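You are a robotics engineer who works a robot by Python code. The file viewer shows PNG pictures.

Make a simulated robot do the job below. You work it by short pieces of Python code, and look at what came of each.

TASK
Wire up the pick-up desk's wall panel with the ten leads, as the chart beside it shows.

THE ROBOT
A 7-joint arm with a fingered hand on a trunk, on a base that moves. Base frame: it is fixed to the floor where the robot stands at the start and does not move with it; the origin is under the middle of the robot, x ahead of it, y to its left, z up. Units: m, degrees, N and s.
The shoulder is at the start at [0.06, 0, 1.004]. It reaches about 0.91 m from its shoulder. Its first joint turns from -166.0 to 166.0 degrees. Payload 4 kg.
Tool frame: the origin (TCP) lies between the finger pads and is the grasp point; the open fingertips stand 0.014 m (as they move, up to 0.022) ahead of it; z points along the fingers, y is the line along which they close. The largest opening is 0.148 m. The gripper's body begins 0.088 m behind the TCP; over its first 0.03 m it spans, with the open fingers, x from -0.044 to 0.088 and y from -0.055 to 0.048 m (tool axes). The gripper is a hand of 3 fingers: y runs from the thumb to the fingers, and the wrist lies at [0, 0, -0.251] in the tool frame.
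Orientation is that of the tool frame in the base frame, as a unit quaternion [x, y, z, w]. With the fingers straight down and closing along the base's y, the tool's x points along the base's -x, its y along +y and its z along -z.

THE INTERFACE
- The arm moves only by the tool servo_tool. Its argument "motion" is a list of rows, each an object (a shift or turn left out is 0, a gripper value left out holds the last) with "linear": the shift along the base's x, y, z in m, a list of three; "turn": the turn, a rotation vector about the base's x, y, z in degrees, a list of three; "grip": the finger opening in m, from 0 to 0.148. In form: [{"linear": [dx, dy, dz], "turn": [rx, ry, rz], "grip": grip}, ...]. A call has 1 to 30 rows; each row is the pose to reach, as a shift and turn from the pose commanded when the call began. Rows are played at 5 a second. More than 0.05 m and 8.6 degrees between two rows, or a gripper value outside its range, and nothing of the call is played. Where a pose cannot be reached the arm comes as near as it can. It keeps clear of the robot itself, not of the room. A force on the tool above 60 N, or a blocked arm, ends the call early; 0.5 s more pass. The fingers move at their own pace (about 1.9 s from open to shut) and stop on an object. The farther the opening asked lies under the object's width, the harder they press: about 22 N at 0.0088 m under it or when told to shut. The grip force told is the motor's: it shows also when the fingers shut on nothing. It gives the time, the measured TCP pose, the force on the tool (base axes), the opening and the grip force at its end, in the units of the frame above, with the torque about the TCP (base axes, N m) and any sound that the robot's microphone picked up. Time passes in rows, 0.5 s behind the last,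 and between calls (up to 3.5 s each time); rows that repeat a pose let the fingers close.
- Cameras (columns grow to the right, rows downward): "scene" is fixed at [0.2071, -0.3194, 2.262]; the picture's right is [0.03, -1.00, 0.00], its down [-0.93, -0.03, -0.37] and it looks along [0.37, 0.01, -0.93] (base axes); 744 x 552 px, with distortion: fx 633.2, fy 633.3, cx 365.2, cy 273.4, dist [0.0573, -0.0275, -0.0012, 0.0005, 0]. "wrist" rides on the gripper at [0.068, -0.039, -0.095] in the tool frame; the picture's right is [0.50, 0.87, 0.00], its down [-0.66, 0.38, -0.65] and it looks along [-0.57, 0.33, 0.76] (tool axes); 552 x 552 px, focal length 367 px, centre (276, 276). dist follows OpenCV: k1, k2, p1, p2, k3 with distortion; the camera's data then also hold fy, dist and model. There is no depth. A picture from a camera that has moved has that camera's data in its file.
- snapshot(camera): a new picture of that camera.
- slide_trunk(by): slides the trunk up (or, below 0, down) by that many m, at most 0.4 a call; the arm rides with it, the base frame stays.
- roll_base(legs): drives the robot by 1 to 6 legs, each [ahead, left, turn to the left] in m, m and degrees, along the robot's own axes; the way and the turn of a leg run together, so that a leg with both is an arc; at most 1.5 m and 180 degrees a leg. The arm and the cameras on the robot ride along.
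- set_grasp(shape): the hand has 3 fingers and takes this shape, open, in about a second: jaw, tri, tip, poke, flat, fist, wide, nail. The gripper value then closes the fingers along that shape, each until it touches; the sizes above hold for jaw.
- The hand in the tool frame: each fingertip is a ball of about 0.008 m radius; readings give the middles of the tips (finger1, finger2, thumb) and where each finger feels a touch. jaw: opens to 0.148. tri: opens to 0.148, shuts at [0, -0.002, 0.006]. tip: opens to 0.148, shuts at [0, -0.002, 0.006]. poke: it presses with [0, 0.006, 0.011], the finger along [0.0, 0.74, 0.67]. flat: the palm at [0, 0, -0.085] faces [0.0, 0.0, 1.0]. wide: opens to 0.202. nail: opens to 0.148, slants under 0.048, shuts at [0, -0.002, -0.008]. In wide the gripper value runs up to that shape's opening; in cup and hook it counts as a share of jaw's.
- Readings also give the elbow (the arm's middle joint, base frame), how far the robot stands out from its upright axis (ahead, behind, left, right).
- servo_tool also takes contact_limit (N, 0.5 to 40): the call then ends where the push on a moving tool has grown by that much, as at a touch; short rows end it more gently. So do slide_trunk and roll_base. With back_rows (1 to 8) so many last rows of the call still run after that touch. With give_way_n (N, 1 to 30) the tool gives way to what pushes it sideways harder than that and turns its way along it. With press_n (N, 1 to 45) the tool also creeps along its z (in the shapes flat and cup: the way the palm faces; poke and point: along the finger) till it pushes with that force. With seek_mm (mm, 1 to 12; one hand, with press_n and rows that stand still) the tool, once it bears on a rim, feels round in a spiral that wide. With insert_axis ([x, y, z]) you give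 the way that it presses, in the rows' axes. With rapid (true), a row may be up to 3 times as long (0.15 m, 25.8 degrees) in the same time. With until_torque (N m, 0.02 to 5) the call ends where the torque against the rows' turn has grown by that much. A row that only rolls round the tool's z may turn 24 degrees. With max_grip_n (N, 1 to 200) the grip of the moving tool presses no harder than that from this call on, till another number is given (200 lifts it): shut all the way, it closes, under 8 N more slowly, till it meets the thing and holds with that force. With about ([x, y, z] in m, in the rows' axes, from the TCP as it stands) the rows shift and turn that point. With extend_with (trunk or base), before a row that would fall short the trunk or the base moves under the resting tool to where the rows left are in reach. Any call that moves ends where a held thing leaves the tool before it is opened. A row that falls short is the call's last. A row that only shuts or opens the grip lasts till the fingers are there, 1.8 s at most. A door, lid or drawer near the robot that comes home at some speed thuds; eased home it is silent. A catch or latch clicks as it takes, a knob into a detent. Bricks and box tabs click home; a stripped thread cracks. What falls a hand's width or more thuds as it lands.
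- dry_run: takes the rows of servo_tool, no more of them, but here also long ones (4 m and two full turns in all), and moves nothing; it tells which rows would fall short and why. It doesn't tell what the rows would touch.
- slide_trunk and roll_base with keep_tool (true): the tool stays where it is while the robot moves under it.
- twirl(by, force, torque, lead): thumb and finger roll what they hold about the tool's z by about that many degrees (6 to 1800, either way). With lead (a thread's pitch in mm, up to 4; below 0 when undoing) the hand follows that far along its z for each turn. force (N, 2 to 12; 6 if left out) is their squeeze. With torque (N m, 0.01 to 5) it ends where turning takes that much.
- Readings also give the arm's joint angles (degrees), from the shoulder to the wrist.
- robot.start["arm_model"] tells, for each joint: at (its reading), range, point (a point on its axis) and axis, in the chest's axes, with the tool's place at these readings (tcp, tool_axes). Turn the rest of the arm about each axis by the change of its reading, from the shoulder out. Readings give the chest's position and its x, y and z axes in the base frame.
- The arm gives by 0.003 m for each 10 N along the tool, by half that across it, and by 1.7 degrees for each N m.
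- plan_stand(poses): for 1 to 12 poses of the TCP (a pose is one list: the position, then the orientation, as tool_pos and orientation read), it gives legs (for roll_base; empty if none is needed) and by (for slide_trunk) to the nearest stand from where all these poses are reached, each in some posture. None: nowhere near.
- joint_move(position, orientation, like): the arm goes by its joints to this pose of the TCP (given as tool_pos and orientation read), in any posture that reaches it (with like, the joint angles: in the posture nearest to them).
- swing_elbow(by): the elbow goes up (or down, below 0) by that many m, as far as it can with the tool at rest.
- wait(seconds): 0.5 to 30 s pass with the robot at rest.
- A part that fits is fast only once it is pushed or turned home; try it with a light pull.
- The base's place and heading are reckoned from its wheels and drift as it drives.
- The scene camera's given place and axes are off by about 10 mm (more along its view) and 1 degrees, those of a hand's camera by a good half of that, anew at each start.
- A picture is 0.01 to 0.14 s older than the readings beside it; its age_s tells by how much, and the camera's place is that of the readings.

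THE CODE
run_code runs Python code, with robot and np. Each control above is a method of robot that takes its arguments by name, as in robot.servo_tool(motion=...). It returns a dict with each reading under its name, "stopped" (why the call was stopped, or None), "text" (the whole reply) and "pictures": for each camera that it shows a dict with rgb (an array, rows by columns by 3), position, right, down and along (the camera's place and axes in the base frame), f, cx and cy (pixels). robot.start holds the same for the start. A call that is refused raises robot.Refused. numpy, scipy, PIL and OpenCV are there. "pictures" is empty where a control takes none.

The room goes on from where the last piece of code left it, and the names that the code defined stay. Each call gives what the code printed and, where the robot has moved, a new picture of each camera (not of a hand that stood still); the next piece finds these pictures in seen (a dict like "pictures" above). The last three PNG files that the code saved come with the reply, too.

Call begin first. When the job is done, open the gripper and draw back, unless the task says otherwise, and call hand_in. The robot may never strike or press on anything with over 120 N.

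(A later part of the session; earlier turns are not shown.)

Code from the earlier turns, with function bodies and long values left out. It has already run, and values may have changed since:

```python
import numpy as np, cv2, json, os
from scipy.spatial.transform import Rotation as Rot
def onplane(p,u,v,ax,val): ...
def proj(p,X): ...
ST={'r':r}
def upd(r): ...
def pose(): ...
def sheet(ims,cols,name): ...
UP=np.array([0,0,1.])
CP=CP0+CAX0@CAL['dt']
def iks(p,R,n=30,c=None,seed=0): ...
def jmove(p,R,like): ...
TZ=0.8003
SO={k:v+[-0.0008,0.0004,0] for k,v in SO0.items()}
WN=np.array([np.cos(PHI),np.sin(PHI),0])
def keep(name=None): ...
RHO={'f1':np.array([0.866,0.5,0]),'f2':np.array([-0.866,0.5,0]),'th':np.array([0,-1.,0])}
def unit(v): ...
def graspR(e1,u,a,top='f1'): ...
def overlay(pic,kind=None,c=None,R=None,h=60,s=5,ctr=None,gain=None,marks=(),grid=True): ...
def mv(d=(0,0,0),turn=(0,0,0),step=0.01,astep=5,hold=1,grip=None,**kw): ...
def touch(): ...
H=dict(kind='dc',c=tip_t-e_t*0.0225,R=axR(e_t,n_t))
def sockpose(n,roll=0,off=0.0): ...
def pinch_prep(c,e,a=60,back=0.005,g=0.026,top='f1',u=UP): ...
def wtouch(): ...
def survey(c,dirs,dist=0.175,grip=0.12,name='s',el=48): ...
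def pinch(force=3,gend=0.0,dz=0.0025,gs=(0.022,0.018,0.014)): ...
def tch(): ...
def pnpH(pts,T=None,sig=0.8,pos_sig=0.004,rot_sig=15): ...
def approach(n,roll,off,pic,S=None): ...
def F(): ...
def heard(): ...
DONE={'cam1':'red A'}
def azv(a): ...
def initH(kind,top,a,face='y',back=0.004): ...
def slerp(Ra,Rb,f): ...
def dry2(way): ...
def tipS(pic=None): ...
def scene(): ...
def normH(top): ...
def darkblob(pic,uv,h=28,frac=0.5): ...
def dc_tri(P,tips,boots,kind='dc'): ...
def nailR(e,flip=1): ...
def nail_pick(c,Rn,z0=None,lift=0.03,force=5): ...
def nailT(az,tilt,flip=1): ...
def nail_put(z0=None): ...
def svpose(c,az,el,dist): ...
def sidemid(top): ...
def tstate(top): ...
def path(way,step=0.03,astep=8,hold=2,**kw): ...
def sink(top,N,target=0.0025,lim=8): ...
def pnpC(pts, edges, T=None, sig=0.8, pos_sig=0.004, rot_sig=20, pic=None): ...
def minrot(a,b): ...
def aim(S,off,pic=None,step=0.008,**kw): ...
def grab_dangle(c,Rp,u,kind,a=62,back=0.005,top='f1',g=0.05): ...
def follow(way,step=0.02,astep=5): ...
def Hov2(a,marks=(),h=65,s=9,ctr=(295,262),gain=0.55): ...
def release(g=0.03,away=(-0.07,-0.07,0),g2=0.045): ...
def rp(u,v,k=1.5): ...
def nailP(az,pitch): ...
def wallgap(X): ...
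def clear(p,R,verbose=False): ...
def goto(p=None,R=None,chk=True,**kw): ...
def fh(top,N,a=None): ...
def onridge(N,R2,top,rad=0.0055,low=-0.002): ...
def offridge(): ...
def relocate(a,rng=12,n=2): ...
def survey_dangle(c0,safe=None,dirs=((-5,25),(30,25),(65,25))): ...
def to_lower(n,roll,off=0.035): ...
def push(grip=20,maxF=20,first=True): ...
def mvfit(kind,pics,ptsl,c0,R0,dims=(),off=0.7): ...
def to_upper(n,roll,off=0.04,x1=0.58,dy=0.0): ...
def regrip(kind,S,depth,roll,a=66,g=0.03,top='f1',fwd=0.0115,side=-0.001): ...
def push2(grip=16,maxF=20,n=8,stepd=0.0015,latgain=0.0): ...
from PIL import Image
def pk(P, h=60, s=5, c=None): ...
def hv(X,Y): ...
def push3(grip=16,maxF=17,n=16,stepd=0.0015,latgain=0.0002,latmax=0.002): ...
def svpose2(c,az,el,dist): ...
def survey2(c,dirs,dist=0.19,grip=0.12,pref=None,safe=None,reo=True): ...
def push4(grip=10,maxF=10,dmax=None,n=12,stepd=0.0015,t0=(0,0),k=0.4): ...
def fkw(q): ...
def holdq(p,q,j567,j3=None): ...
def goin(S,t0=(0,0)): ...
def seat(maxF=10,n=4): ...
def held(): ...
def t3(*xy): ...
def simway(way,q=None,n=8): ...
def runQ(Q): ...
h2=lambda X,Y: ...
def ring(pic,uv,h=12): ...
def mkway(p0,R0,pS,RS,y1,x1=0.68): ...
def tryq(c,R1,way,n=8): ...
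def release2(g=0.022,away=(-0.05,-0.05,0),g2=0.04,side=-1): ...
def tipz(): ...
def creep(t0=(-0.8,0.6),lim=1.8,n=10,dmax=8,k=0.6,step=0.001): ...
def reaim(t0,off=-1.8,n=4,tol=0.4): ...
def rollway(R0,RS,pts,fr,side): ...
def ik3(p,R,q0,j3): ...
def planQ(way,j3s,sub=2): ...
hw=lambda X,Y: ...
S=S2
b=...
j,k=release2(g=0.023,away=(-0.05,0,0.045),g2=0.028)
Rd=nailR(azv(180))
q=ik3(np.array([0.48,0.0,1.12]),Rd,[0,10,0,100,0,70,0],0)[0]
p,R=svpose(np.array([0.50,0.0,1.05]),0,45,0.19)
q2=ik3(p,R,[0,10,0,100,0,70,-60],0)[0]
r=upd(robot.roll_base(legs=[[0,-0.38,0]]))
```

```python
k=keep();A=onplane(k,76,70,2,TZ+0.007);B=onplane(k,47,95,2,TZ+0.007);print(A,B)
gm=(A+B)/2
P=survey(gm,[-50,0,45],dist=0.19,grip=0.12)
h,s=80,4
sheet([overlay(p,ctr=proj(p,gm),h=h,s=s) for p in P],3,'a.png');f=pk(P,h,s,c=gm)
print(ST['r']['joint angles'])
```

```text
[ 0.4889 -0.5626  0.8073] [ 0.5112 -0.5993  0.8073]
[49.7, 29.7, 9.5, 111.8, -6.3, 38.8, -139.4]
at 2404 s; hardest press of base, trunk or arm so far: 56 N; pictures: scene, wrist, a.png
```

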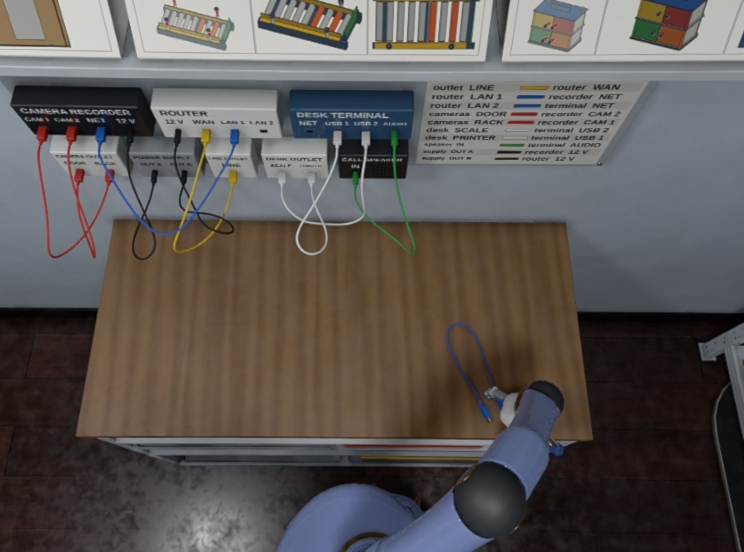

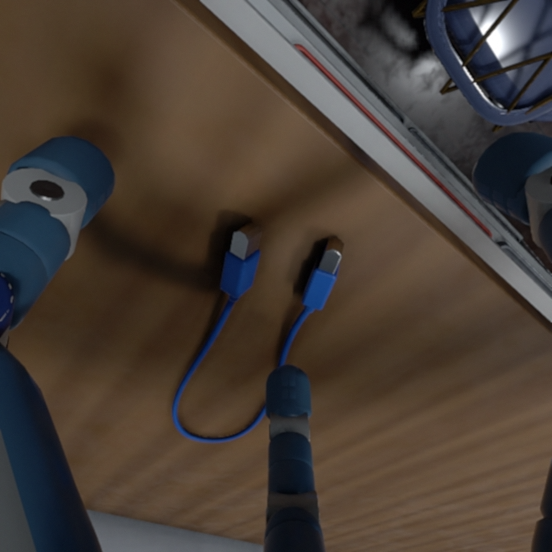

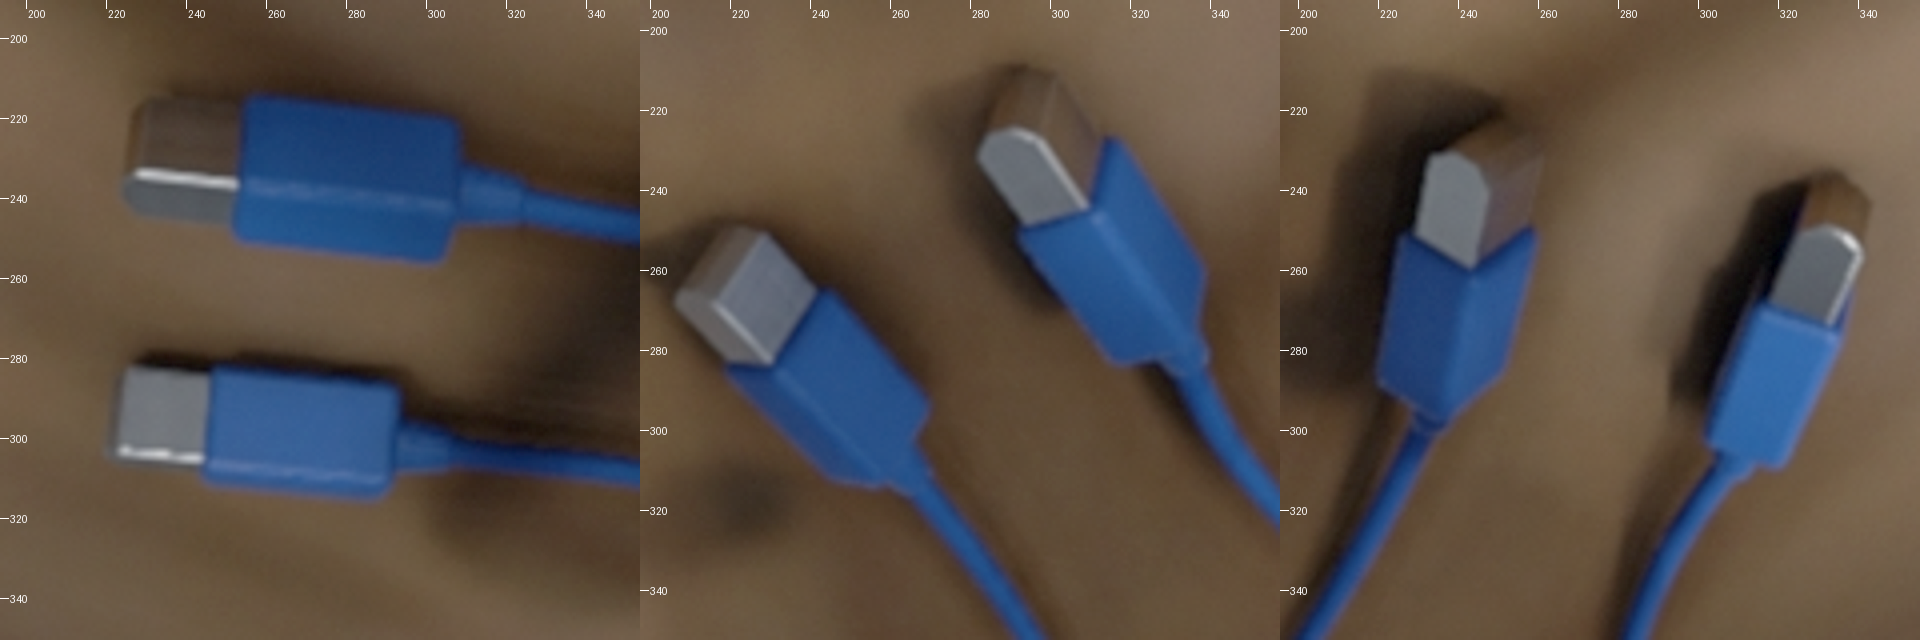

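```python
D=[{'f-+':(248,96),'r-+':(458,120),'f++':(243,182),'r++':(452,205),'f+-':(235,238),'r+-':(441,261),'n++':(138,173),'boot':(527,205)},
{'f++':(1093,211),'f+-':(1021,230),'f-+':(1113,139),'r-+':(1205,272),'r+-':(1118,364),'n++':(1040,136),'n+-':(980,158)},
{'f++':(1838,332),'f+-':(1762,303),'r++':(1783,466),'r+-':(1708,445),'n++':(1860,255),'n+-':(1800,235)}]
pts=[{k:f(i,*v) for k,v in d.items()} for i,d in enumerate(D)]
e0=azv(213);R0=Rot.from_matrix(np.array([e0,UP,np.cross(e0,UP)]).T)
c,Rp=mvfit('rj',P,pts,A,R0)
sheet([overlay(p,'rj',c,Rp,ctr=proj(p,gm),h=h,s=s) for p in P],3,'a.png')
e=unit(Rp.apply([1,0,0])*[1,1,0])
for top in ('f1','th','f2'):
    R1=graspR(e,UP,53,top);print(top,'wrist',(c+R1.apply([0,0,-0.251])).round(3),'cam',(c+R1.apply(CP)).round(3),clear(c+[0,0,0.01],R1))
    for l in iks(c,R1,40):
        if abs(l[1][2])<15: print('  ',round(l[0]),l[1].round(0))
```

```text
c [ 0.4874 -0.5611  0.8087] e [-0.843 -0.537 -0.016] az -147.5 y [ 0.117 -0.214  0.97 ] rms 0.88 max 3.3 {}
f1 wrist [ 0.656 -0.453  0.96 ] cam [ 0.568 -0.596  0.891] 0.04158643992036919
   30 [  20.   62.    9.   82.  -41.   85. -141.]
   29 [  22.   62.   12.   82.  -43.   86. -140.]
   28 [ 23.  62.  13.  82. 136. -87.  41.]
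   28 [  24.   62.   14.   82.  -45.   87. -139.]
   27 [ 24.  62.  15.  82. 135. -88.  41.]
   27 [  16.   61.    2.   82.  -36.   83. -145.]
   26 [  13.   61.   -2.   82.  -33.   81. -146.]
   22 [ 18.  61.   5.  82. 142. -84.  37.]
   20 [   6.   62.  -13.   82.  -25.   78. -152.]
th wrist [ 0.656 -0.453  0.96 ] cam [ 0.489 -0.481  0.898] 0.04158643992036919
   36 [  8.  62. -11.  82. -27.  79. -31.]
   34 [ 12.  61.  -4.  82. -32.  81. -28.]
   34 [ 12.  61.  -4.  82. -32.  81. -28.]
   34 [ 12.  61.  -4.  82. -32.  81. -27.]
   33 [ 16.  61.   1.  82. -36.  82. -25.]
   31 [ 18.  61.   5.  82. -38.  84. -23.]
   31 [ 19.  61.   6.  82. -39.  84. -23.]
   31 [ 19.  61.   6.  82. -39.  84. -22.]
   28 [ 24.  62.  14.  82. -45.  87. -19.]
   28 [ 24.  62.  14.  82. -45.  87. -19.]
   13 [  9.  62.  -8.  82. 151. -79. 150.]
f2 wrist [ 0.656 -0.453  0.96 ] cam [ 0.586 -0.492  0.798] -0.022446100944948894
   37 [  6.  62. -13.  82. -25.  78.  88.]
   35 [ 10.  62.  -6.  82. -30.  80.  91.]
   35 [ 11.  61.  -5.  82. -31.  80.  92.]
   34 [ 14.  61.  -1.  82. -34.  81.  94.]
   33 [ 15.  61.   1.  82. -35.  82.  95.]
   10 [  7.  62. -12.  82. 154. -78. -92.]
at 2404 s; hardest press of base, trunk or arm so far: 56 N; pictures: a.png
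```

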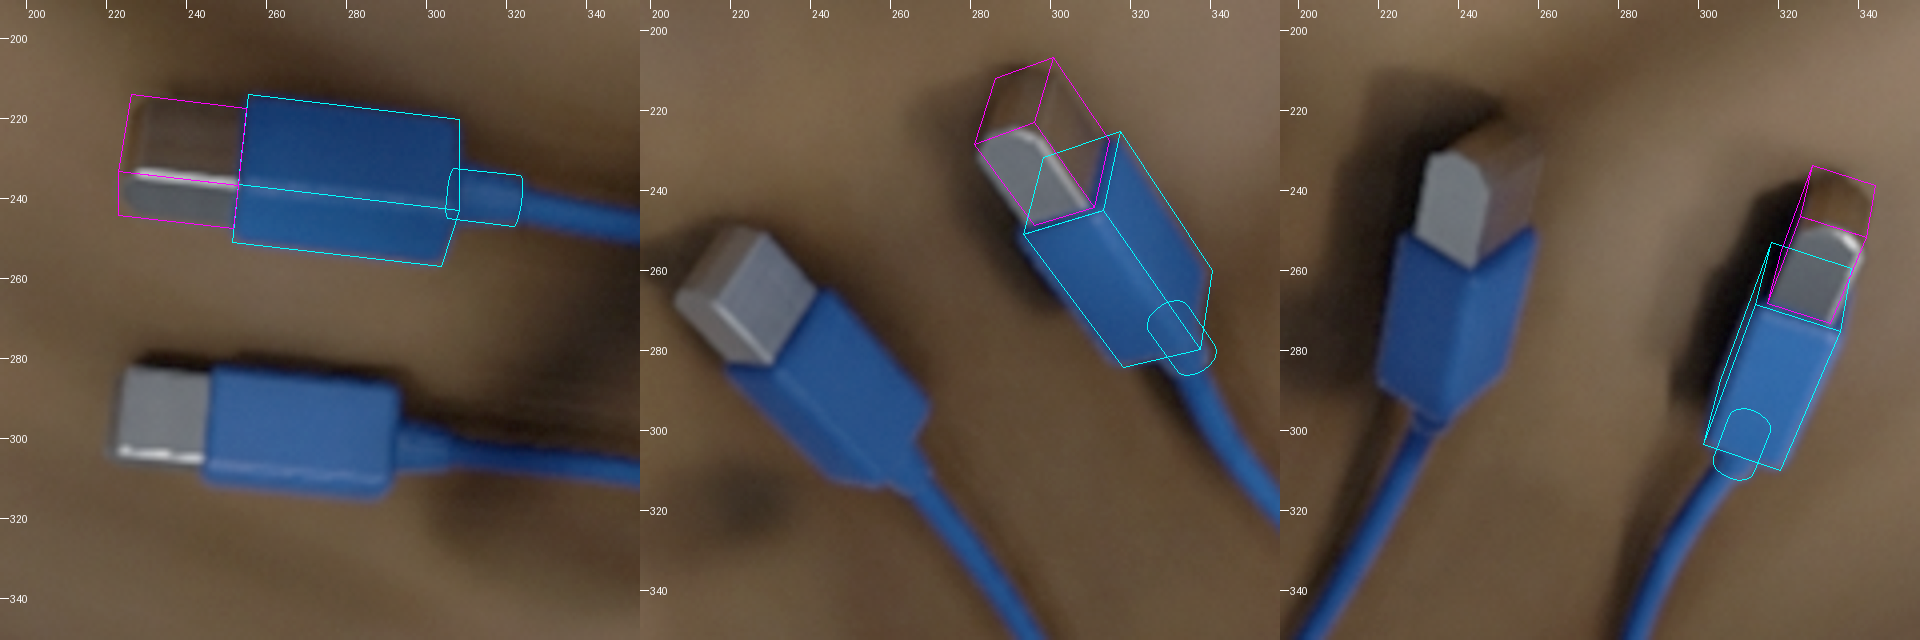

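```python
ub=unit(UP+0.25*(Rp.apply([0,1,0])-UP));print(ub)
R1=graspR(e,ub,53,'f1')
p=c+R1.apply([0,0,-0.01])+[0,0,0.075]
simway([(p,R1)]);print(dry2([(p,R1)]))
goto(pose()[0]+[0,0,0.04]);goto(p,R1,grip=0.028,max_grip_n=200)
pg,R=pinch_prep(c,e,a=53,back=0.006,g=0.028,top='f1',u=ub)
a=keep();print(ST['r']['joint angles'])
overlay(a,'rj',c,Rp,h=100,s=5,ctr=(290,250)).save('a.png')
```

```text
[ 0.0295 -0.0537  0.9981]
[ 0.494 -0.557  0.89 ] [  19.   53.    7.   81.  -37.   92. -150.] err 0.0 min|J6| 47 clear 0.112
every row is in reach
[20.0, 59.9, 7.7, 79.7, -38.3, 88.6, -146.8]
at 2409 s; hardest press of base, trunk or arm so far: 56 N; pictures: scene, wrist, a.png
```

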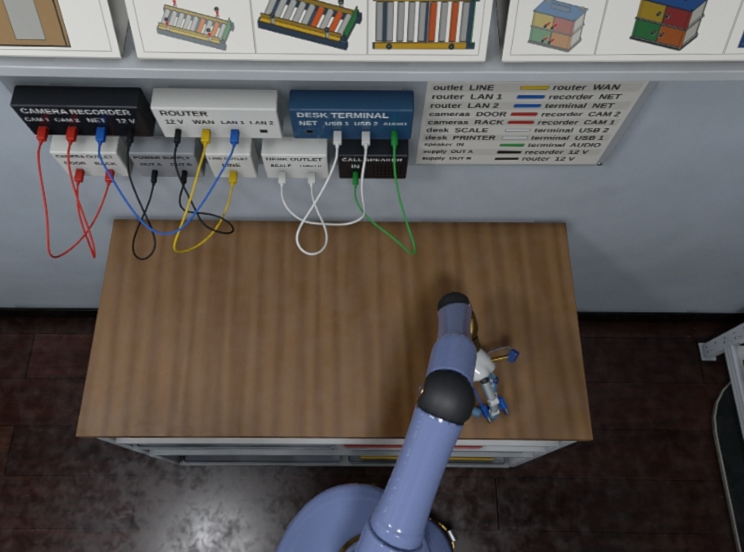

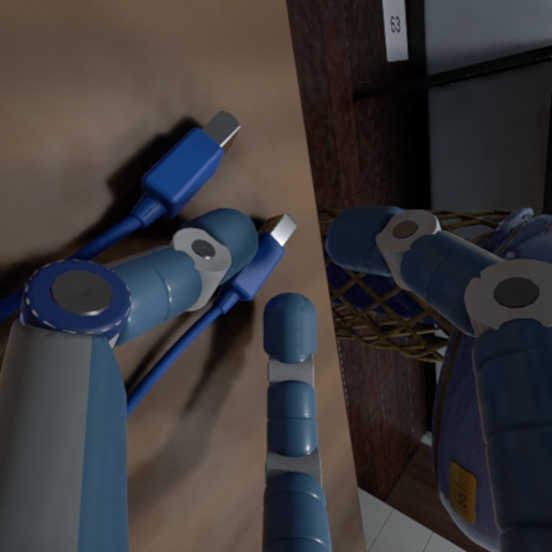

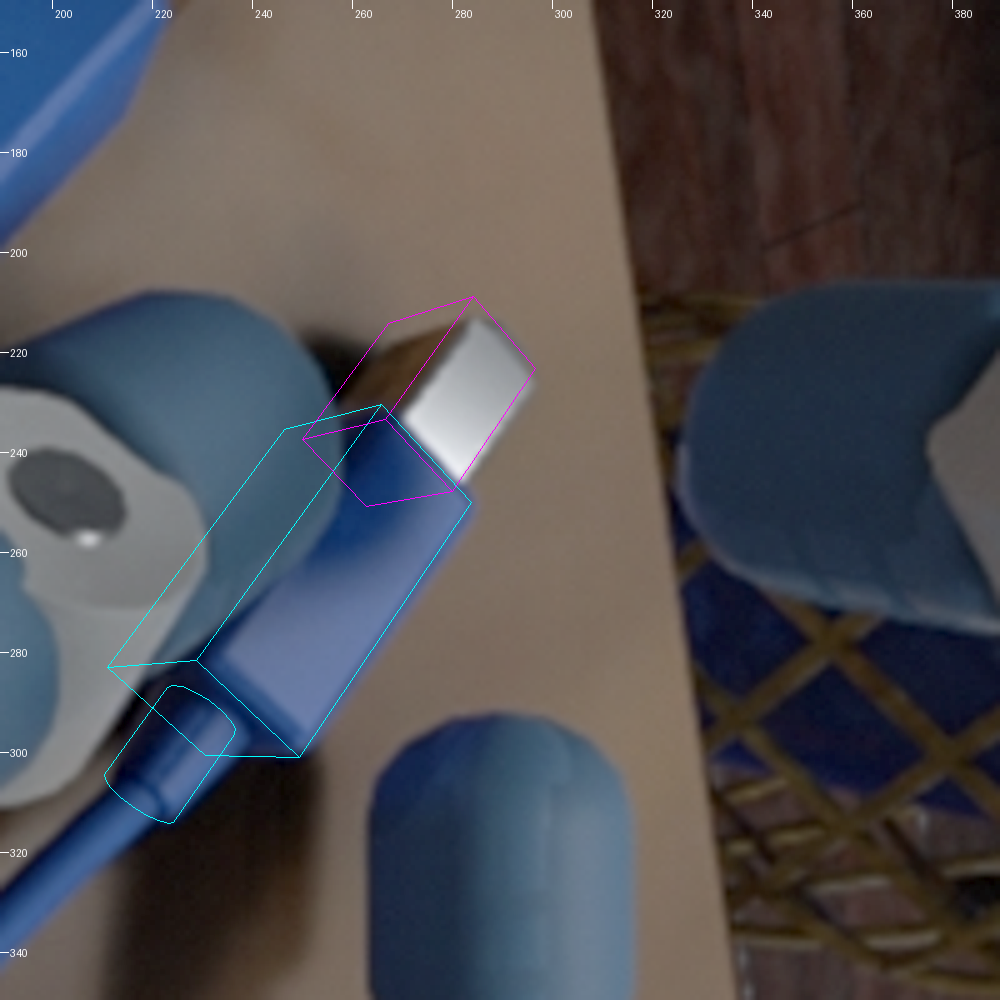

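```python
i1,i2=pinch(3,0.004,dz=0.0038,gs=tuple(np.linspace(0.024,0.012,4)));wtouch();print(tipz())
for i in range(3):
    z=min(tipz()[1:])
    if z<0.0088 or F()[2]>5: break
    mv([0,0,-min(0.0015,z-0.0078)],hold=2);print(tipz(),F(),ST['r'].get('touch'))
upd(robot.servo_tool(motion=[{'grip':0.004}]*4,max_grip_n=7));touch()
mv([0,0,0.012],step=0.004);touch();i3=keep()
initH('rj','f1',55);normH('f1');H['c']=H['c']-RHO['f1']*0.001+[0,0,0.002]
Hov2(i3).save('b.png')
```

```text
tips [[0.0195, 0.0111, 0.0056], [-0.0188, 0.0113, 0.0062], [-0.0006, -0.0205, 0.0056]] touch [None, None, [-0.0048, -0.0223, 0.015]] gap 0.0276 gf 0.1 F [0.3, -0.3, 1.6] None stop stopped in row 9: the force on the tool changed by as much as was asked; the commanded pose now lies on the row's line, as far along as the tool got
tips [[0.0089, 0.0053, 0.0037], [-0.0115, 0.0088, 0.0056], [0.0003, -0.0148, 0.0051]] touch [None, [-0.0096, 0.0015, 0.0069], [-0.0009, -0.0086, 0.0054]] gap 0.0151 gf 2.6 F [0.4, -0.7, 0.6] [0.01, -0.08, 0.32] stop None
[ 0.488  -0.5556  0.8096]
[ 0.4948 -0.567   0.8117]
[np.float64(0.0252), np.float64(0.0121), np.float64(0.0096)]
[np.float64(0.0232), np.float64(0.01), np.float64(0.0077)] [ 0.1 -0.5  2.5] [None, [-0.0104, 0.0018, 0.0052], [-0.0029, -0.0111, 0.0092]]
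tips [[0.0071, 0.0057, 0.0026], [-0.0122, 0.0068, 0.0049], [0.0001, -0.0132, 0.0048]] touch [[0.0031, 0.0074, 0.0121], [-0.0093, 0.0019, 0.0051], [-0.0029, -0.0082, 0.0044]] gap 0.0131 gf 7.0 F [-0.5, 0.9, 1.9] [-0.06, -0.32, 1.84] stop None
tips [[0.0071, 0.0039, 0.0035], [-0.0106, 0.007, 0.005], [0.0001, -0.0132, 0.0048]] touch [[0.0014, 0.005, 0.0098], [-0.0084, 0.0022, 0.0048], [-0.0026, -0.0086, 0.0044]] gap 0.0137 gf 6.6 F [-0.4, 0.1, -0.3] None stop None
z toward cam -0.5688669908557276
at 2417 s; hardest press of base, trunk or arm so far: 56 N; pictures: scene, wrist, b.png
```

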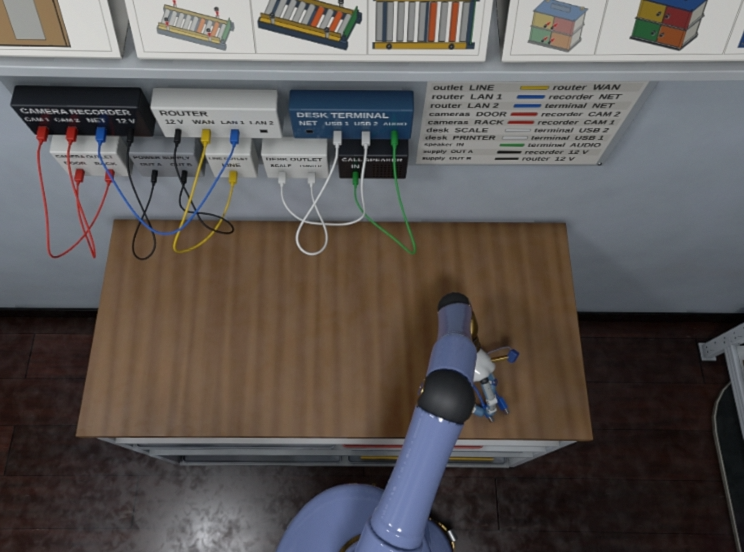

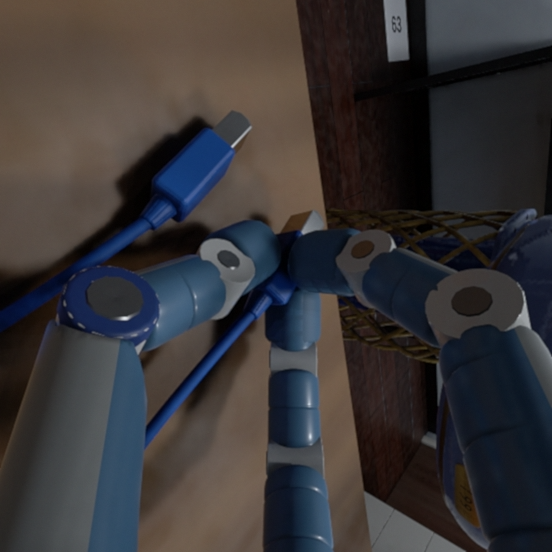

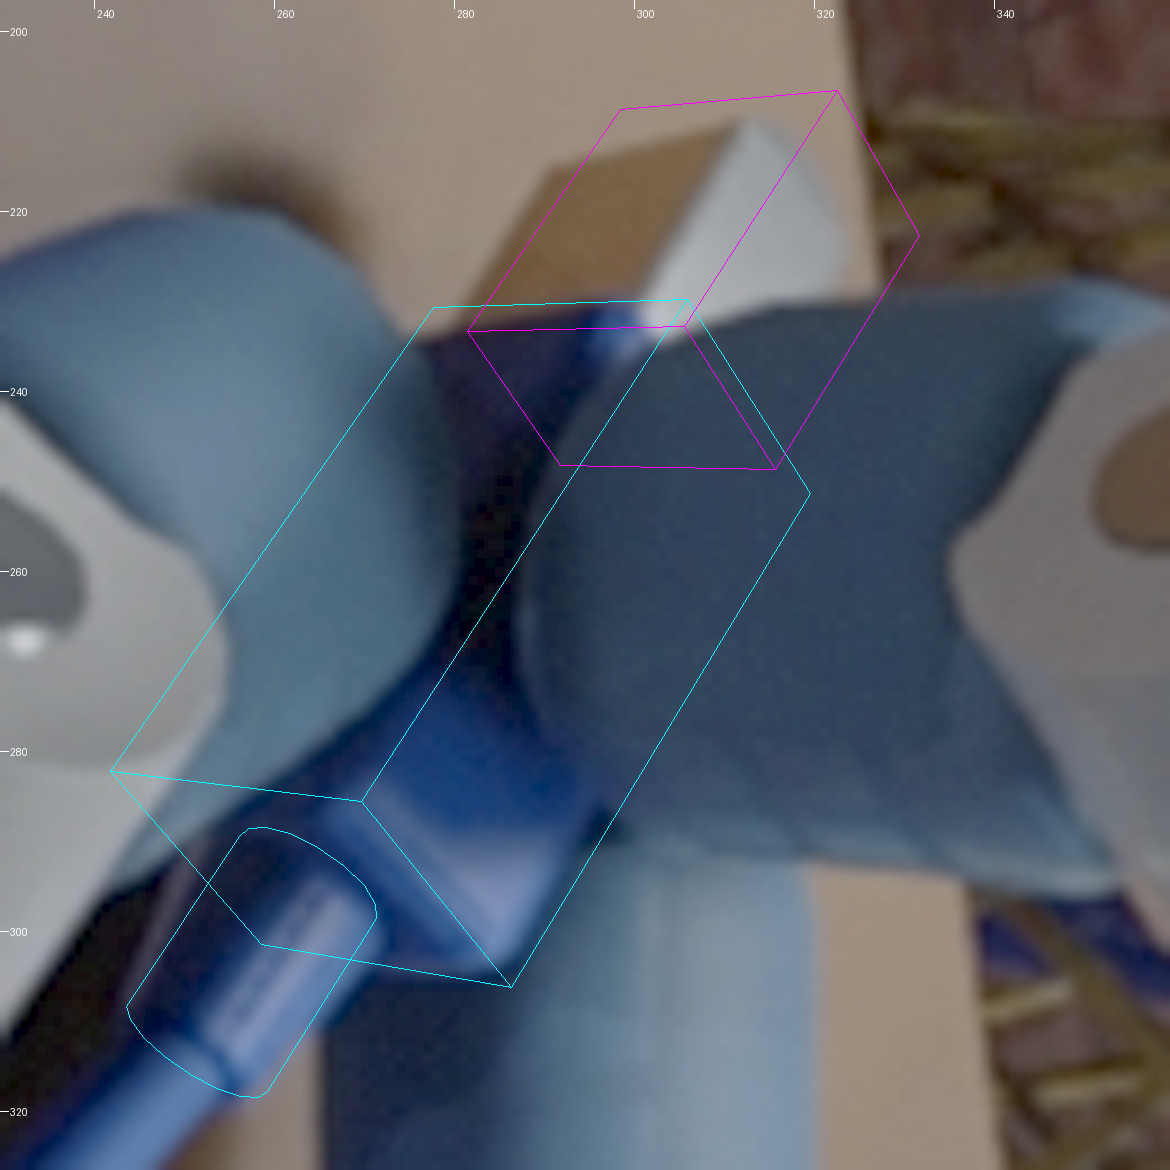

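```python
pnpH({'n+-':hv(742,122),'n--':hv(552,168),'n++':hv(848,250),'f+-':hv(622,305),'r+-':hv(342,795),'r++':hv(495,965),'boot':hv(192,1068)})
p0,R0=pose();pS,RS=sockpose('lan2',180,0.035);print(pS,RS.apply([0,0,1]))
yawR=lambda d:Rot.from_rotvec([0,0,np.radians(d)])*R0
R90=yawR(-122)
way=[(np.array([0.485,-0.54,0.87]),yawR(-22)),(np.array([0.49,-0.46,0.92]),yawR(-62)),(np.array([0.52,-0.36,0.96]),yawR(-105)),(np.array([0.54,-0.26,1.05]),slerp(R90,RS,0.2)),(np.array([0.55,-0.16,1.18]),slerp(R90,RS,0.6)),(np.array([0.60,-0.09,1.34]),RS),(np.array([0.77,-0.085,1.33]),RS),(pS,RS),(pS+WN*0.05,RS)]
Q=planQ(way,[5,0,0,0,0,0,0,0,0])
```

```text
dx [-1.2 -0.5  0.5 -6.   1.1 -2.9] sd [0.3 0.2 0.4 1.4 0.5 0.6] res [ 0.6 -0.2 -0.6 -0.3 -0.3  0.7  0.1 -0.2 -1.1  0.1  0.5  0.3  0.4 -0.6 -0.4 -0.4  0. ]
c [-0.0044 -0.0023  0.0107] e [0.4684 0.2513 0.847 ] y [ 0.7811  0.3302 -0.5299] contacts [array([3.8, 7.5, 4.3]), array([-5.8,  1.5,  6. ]), array([-6.1,  2.7, -6.2])]
[ 0.8045 -0.0792  1.2788] [0.795  0.6052 0.0416]
[ 0.489 -0.55   0.849] [  21.   61.    6.   74.  -31.   95. -144.] 0.0 elbow [ 0.43 -0.43  1.2 ]
[ 0.485 -0.54   0.87 ] [  23.   60.    5.   71.  -24.  100. -141.] 0.0 elbow [ 0.42 -0.44  1.2 ]
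[ 0.488 -0.5    0.895] [  24.   59.    2.   68.   -8.  107. -130.] 0.0 elbow [ 0.42 -0.45  1.21]
[ 0.49 -0.46  0.92] [  26.   54.    0.   72.    7.  106. -117.] 0.0 elbow [ 0.4  -0.46  1.23]
[ 0.505 -0.41   0.94 ] [  28.   47.    0.   82.   23.  100. -102.] 0.0 elbow [ 0.38 -0.46  1.27]
[ 0.52 -0.36  0.96] [ 28.  38.   0.  97.  37.  88. -91.] 0.0 elbow [ 0.34 -0.44  1.31]
[ 0.53  -0.31   1.005] [ 27.  32.   0. 105.  50.  87. -78.] 0.0 elbow [ 0.32 -0.42  1.33]
[ 0.54 -0.26  1.05] [ 24.  23.   0. 114.  63.  83. -64.] 0.0 elbow [ 0.29 -0.4   1.36]
[ 0.545 -0.21   1.115] [ 20.  16.   0. 122.  80.  84. -45.] 0.0 elbow [ 0.26 -0.38  1.38]
[ 0.55 -0.16  1.18] [ 11.   5.   0. 131. 101.  78. -25.] 0.0 elbow [ 0.2  -0.35  1.4 ]
[ 0.575 -0.125  1.26 ] [ -1.  -6.   0. 131. 120.  59.  -1.] 0.0 elbow [ 0.14 -0.34  1.4 ]
[ 0.6  -0.09  1.34] [-18. -12.   0. 121. 140.  28.  13.] 0.0 elbow [ 0.1  -0.35  1.4 ]
[ 0.685 -0.088  1.335] [-13.   2.   0. 108. 134.  31.  18.] 0.0 elbow [ 0.18 -0.32  1.4 ]
[ 0.77  -0.085  1.33 ] [-11.  16.   0.  90. 127.  31.  26.] 0.0 elbow [ 0.26 -0.31  1.38]
[ 0.787 -0.082  1.304] [-11.  20.   0.  89. 130.  33.  22.] 0.0 elbow [ 0.28 -0.3   1.37]
[ 0.805 -0.079  1.279] [-11.  24.   0.  88. 133.  34.  18.] 0.0 elbow [ 0.3  -0.3   1.36]
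[ 0.829 -0.077  1.279] [-10.  29.   0.  81. 130.  33.  22.] 0.0 elbow [ 0.32 -0.3   1.34]
[ 0.854 -0.075  1.279] [-10.  33.   0.  74. 126.  31.  27.] 0.0 elbow [ 0.34 -0.29  1.33]
at 2417 s; hardest press of base, trunk or arm so far: 56 N; pictures: none, as the robot has not moved
```

```python
upd(robot.servo_tool(motion=[{'grip':0.0}]*2,max_grip_n=8))
follow(way[:3],step=0.015,astep=4);print(ST['r']['joint angles'])
```

```text
[[1.0, 2.6, 7.4], [-9.5, 2.0, 5.0], [-1.4, -8.3, 4.8]] 8.2 0.0135 [-0.6  0.3 -0.3]
[[1.3, 2.5, 7.8], [-8.1, 1.6, 5.2], [-2.6, -7.9, 4.5]] 8.4 0.0134 [-0.9 -0.  -0.9]
[[1.4, 2.1, 7.6], [-7.8, 1.8, 5.0], [-1.7, -7.9, 5.6]] 7.6 0.0133 [ 0.6 -0.1  0.2]
[33.3, 38.1, 6.8, 97.1, 34.8, 85.3, -88.7]
at 2424 s; hardest press of base, trunk or arm so far: 56 N; pictures: scene, wrist
```

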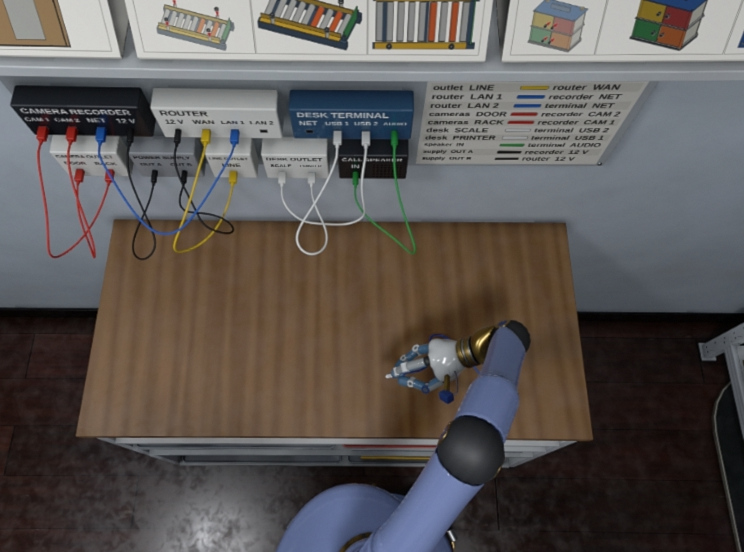

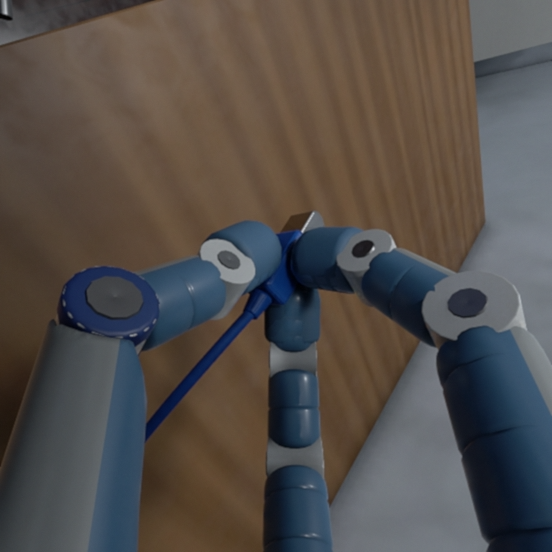

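```python
way2=[way[3],(np.array([0.55,-0.15,1.18]),way[4][1]),(np.array([0.59,-0.075,1.335]),RS)]
Q=planQ(way2,[3,0,0])
print(runQ(Q))
Image.fromarray(scene()['rgb'][60:440,120:500]).resize((1140,1140),Image.BICUBIC).save('a.png')
```

```text
[ 0.531 -0.309  1.004] [ 31.  32.   5. 105.  48.  85. -76.] 0.0 elbow [ 0.32 -0.43  1.33]
[ 0.54 -0.26  1.05] [ 26.  23.   3. 114.  63.  82. -64.] 0.0 elbow [ 0.29 -0.41  1.36]
[ 0.545 -0.205  1.115] [ 20.  16.   2. 122.  81.  84. -45.] 0.0 elbow [ 0.25 -0.38  1.38]
[ 0.55 -0.15  1.18] [  9.   5.   0. 132. 102.  77. -25.] 0.0 elbow [ 0.2  -0.35  1.4 ]
[ 0.57  -0.112  1.257] [ -4.  -6.   0. 132. 122.  58.  -3.] 0.0 elbow [ 0.13 -0.34  1.4 ]
[ 0.59  -0.075  1.335] [-21. -12.   0. 122. 147.  27.   6.] 0.0 elbow [ 0.1  -0.35  1.4 ]
[31.3, 31.7, 6.0, 104.6, 48.0, 84.9, -75.8] None [[2.1, 1.9, 7.8], [-7.7, 1.9, 5.1], [-3.0, -7.1, 4.5]] [-0.7  0.1 -0.5]
[28.4, 23.9, 5.4, 113.9, 62.3, 81.8, -63.5] None [[1.9, 2.1, 8.2], [-8.3, 1.4, 5.2], [-2.4, -8.5, 4.6]] [-0.4  0.2 -0.2]
[22.4, 15.9, 3.7, 122.6, 80.4, 83.1, -44.4] None [[-8.7, 2.3, 5.4], [-2.2, -8.6, 4.8]] [ 0.9 -1.1 -1.2]
[13.9, 5.4, 4.4, 131.5, 101.6, 76.6, -24.8] None [[0.6, 2.6, 7.7], [-9.3, 1.8, 4.1], [-2.7, -7.9, 5.6]] [-0.2 -0.1 -0.1]
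[-1.3, -5.9, 2.1, 132.2, 122.6, 58.3, -2.9] None [[0.9, 1.2, 8.8], [-8.6, 2.2, 4.7], [-2.9, -7.6, 4.8]] [-0.1  0.4 -0.5]
[-16.6, -12.1, 3.5, 122.5, 145.6, 27.3, 8.2] None [[0.8, 2.1, 8.5], [-7.8, 2.9, 5.0], [-1.6, -7.4, 5.5]] [-0.  -0.3  0. ]
True
at 2430 s; hardest press of base, trunk or arm so far: 56 N; pictures: scene, wrist, a.png
```

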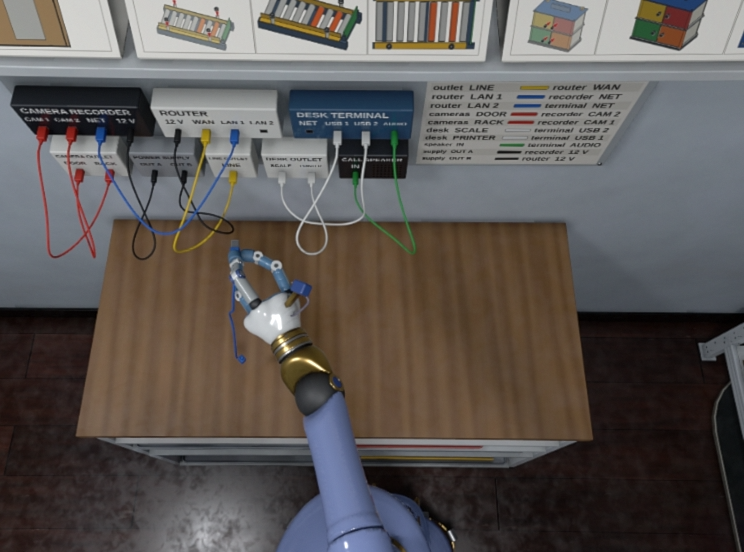

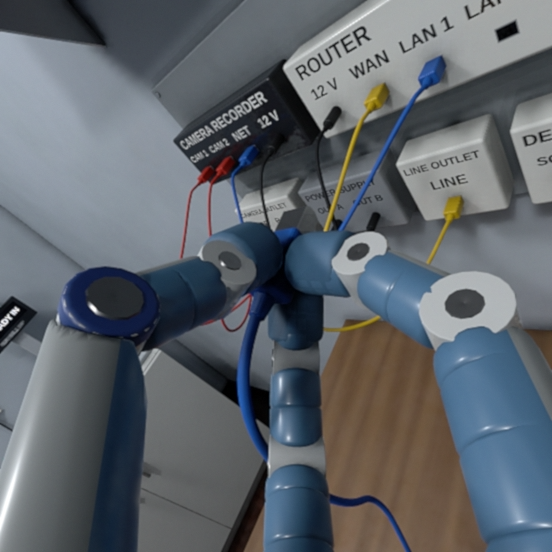

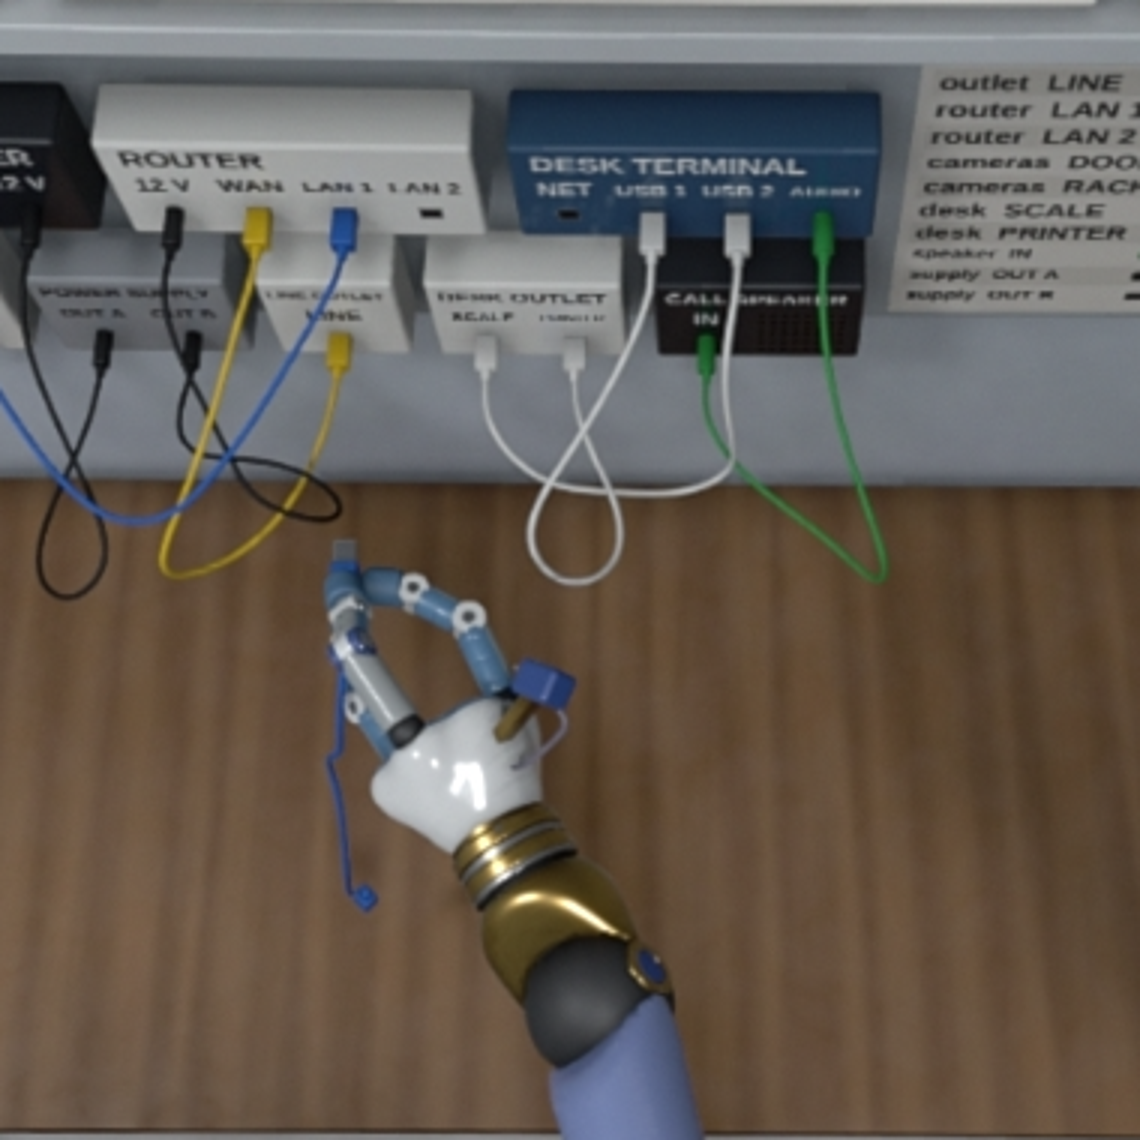

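```python
follow([(np.array([0.75,-0.085,1.32]),RS)],step=0.02)
a=keep();relocate(a,12)
pS,RS=sockpose('lan2',180,0.035);follow([(pS,RS)],step=0.012)
a=keep();relocate(a,12);print(ST['r']['joint angles'])
Hov2(a,marks=[SO['lan2']]).save('a.png')
overlay(a,ctr=proj(a,SO['lan2']),h=60,s=8,marks=[SO['lan2']]).save('b.png');print(proj(a,SO['lan2']))
```

```text
[[0.2, 3.2, 7.6], [-8.2, 2.7, 5.2], [-1.0, -7.5, 5.2]] 7.7 0.0127 [ 0.   0.3 -0.4]
locate n,t,z [-0.53  4.93  0.6   0.19] ncc 0.84 px 15562
locate n,t,z [ 0.1   0.19 -0.09  0.05] ncc 0.85 px 15590
[[-0.4, 2.0, 6.6], [-7.9, 3.5, 5.5], [-2.1, -7.9, 4.8]] 8.3 0.0127 [ 0.4  0.4 -1.1]
locate n,t,z [-1.26 -0.26  0.74  0.01] ncc 0.79 px 19114
locate n,t,z [-0.02 -0.05 -0.   -0.  ] ncc 0.79 px 19129
[-13.7, 24.5, -4.2, 87.6, 132.3, 35.4, 20.6]
[340.2819 162.1402]
at 2441 s; hardest press of base, trunk or arm so far: 56 N; pictures: scene, wrist, a.png, b.png
```

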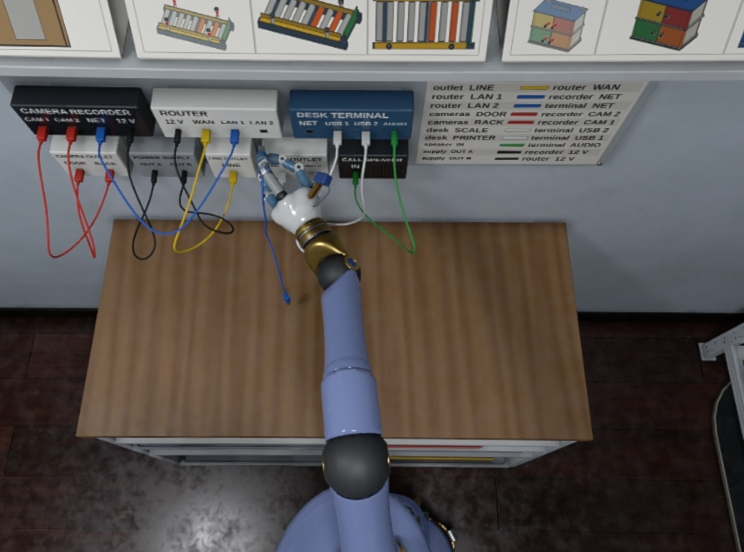

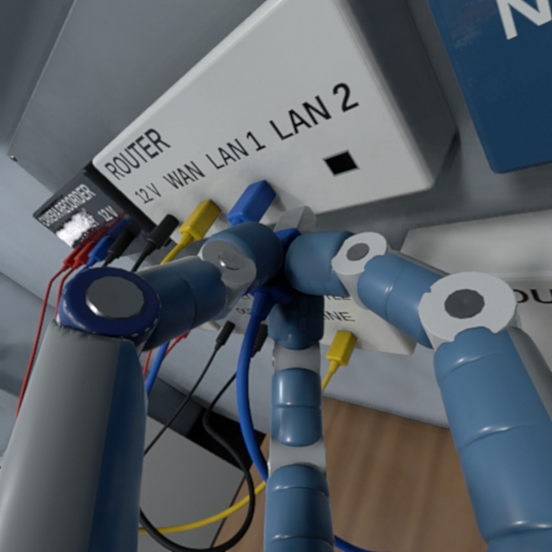

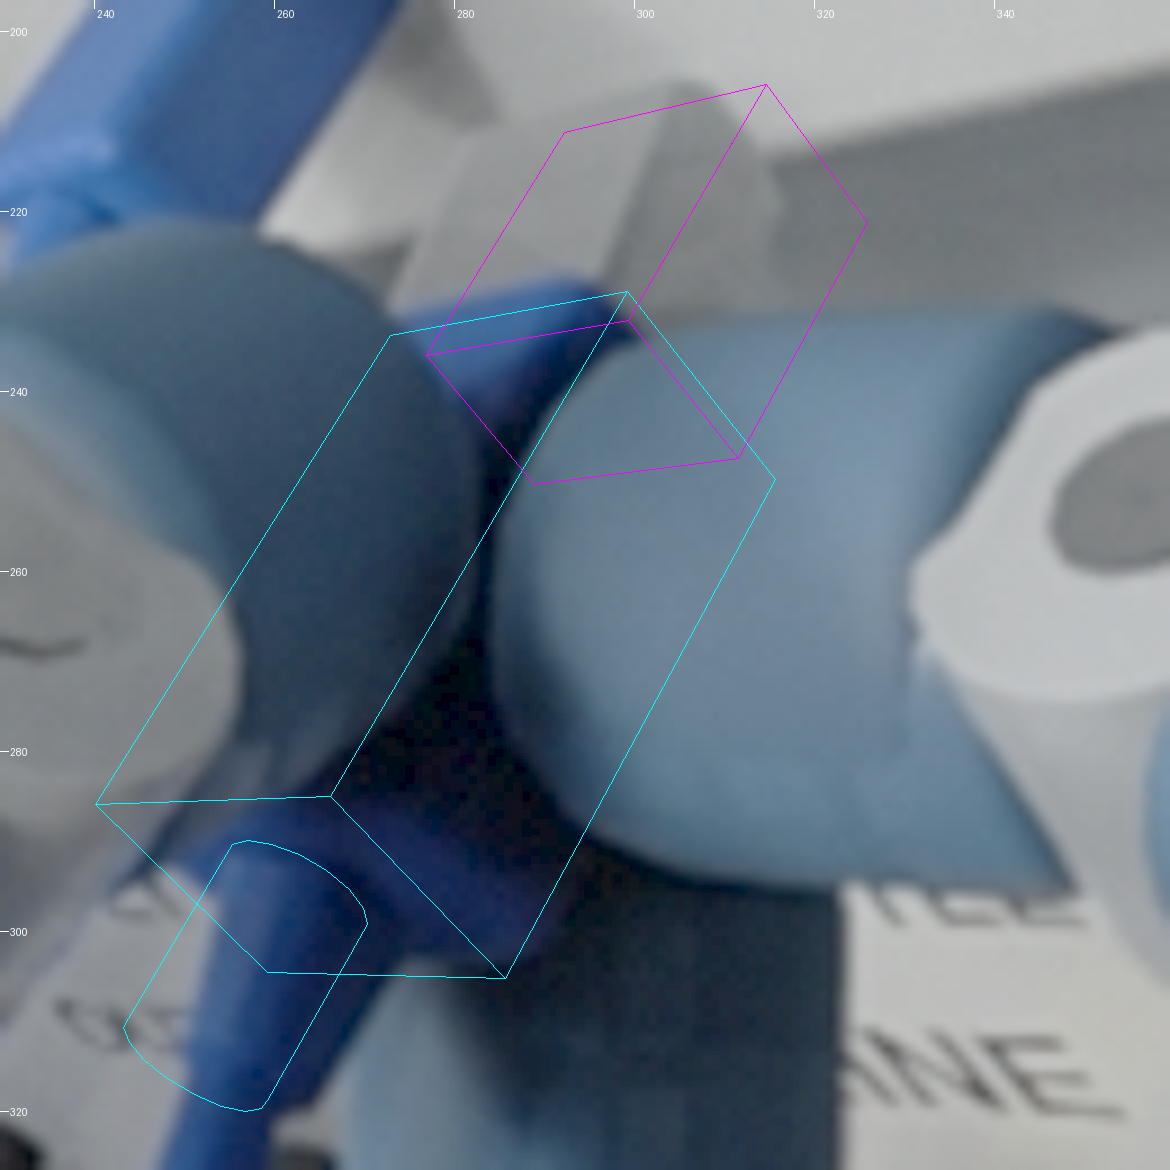

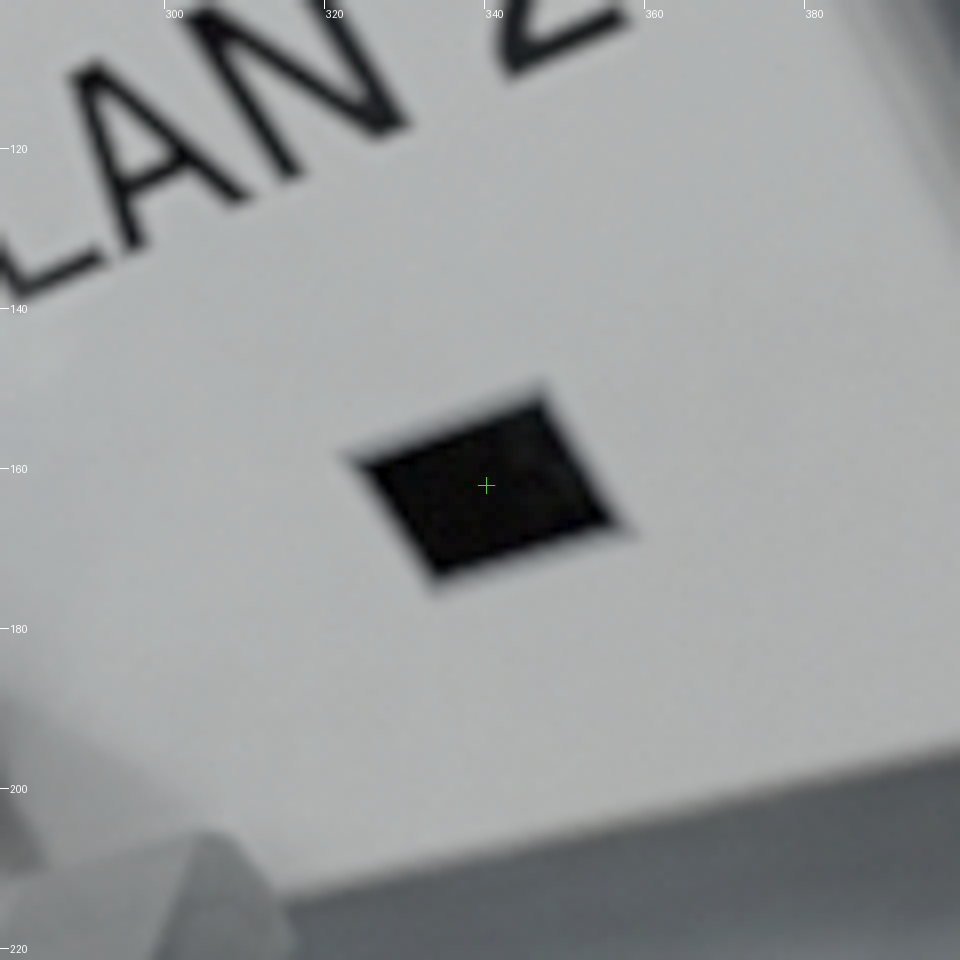

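```python
pnpH({'n+-':hv(668,92),'n--':hv(462,135),'n++':hv(783,200),'f+-':hv(580,277),'f--':hv(388,315),'r+-':hv(368,795),'r++':hv(542,955),'boot':hv(242,1085)})
S=darkblob(a,proj(a,SO['lan2']));print((S-SO['lan2'])*1000);ST['S']=S
approach('lan2',180,0.009,a,S);a=keep();touch()
S2=darkblob(a,proj(a,S));print((S2-S)*1000,tipS(a))
Hov2(a,marks=[S],gain=0.8).save('a.png')
```

```text
dx [-0.3 -0.2  1.   1.6  5.8 -4.1] sd [0.3 0.2 0.4 1.4 0.5 0.6] res [ 1.1 -1.8  1.2  0.1 -0.5  0.2  0.4  0.2 -5.8  2.4 -0.   1.1 -1.  -0.7  0.9 -1.  -0.2  0.4  0.3]
c [-0.0047 -0.0025  0.0117] e [0.4525 0.1335 0.8817] y [ 0.8028  0.3696 -0.4679] contacts [array([-2. ,  7.5,  2.2]), array([-6.1,  2.6,  6.4]), array([-5.6,  3.4, -6.4])]
blob px 472 size 13.0 9.0
[-0.0276  0.2867 -0.4639]
move [24.1  3.9 -0.4] [-2.3  5.6 -4.2]
tips [[0.0043, 0.0031, 0.0037], [-0.0107, 0.0078, 0.0051], [0.0006, -0.013, 0.0056]] touch [[0.0001, 0.0012, 0.0064], [-0.0077, 0.0024, 0.0046], [-0.0018, -0.0085, 0.0044]] gap 0.0128 gf 8.2 F [1.0, -0.5, -1.0] [0.28, 0.13, -0.12] stop None
blob px 475 size 12.8 8.7
[ 0.0821 -0.8532  0.1967] [-8.1039  0.21   -0.1887]
at 2445 s; hardest press of base, trunk or arm so far: 56 N; pictures: scene, wrist, a.png
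```

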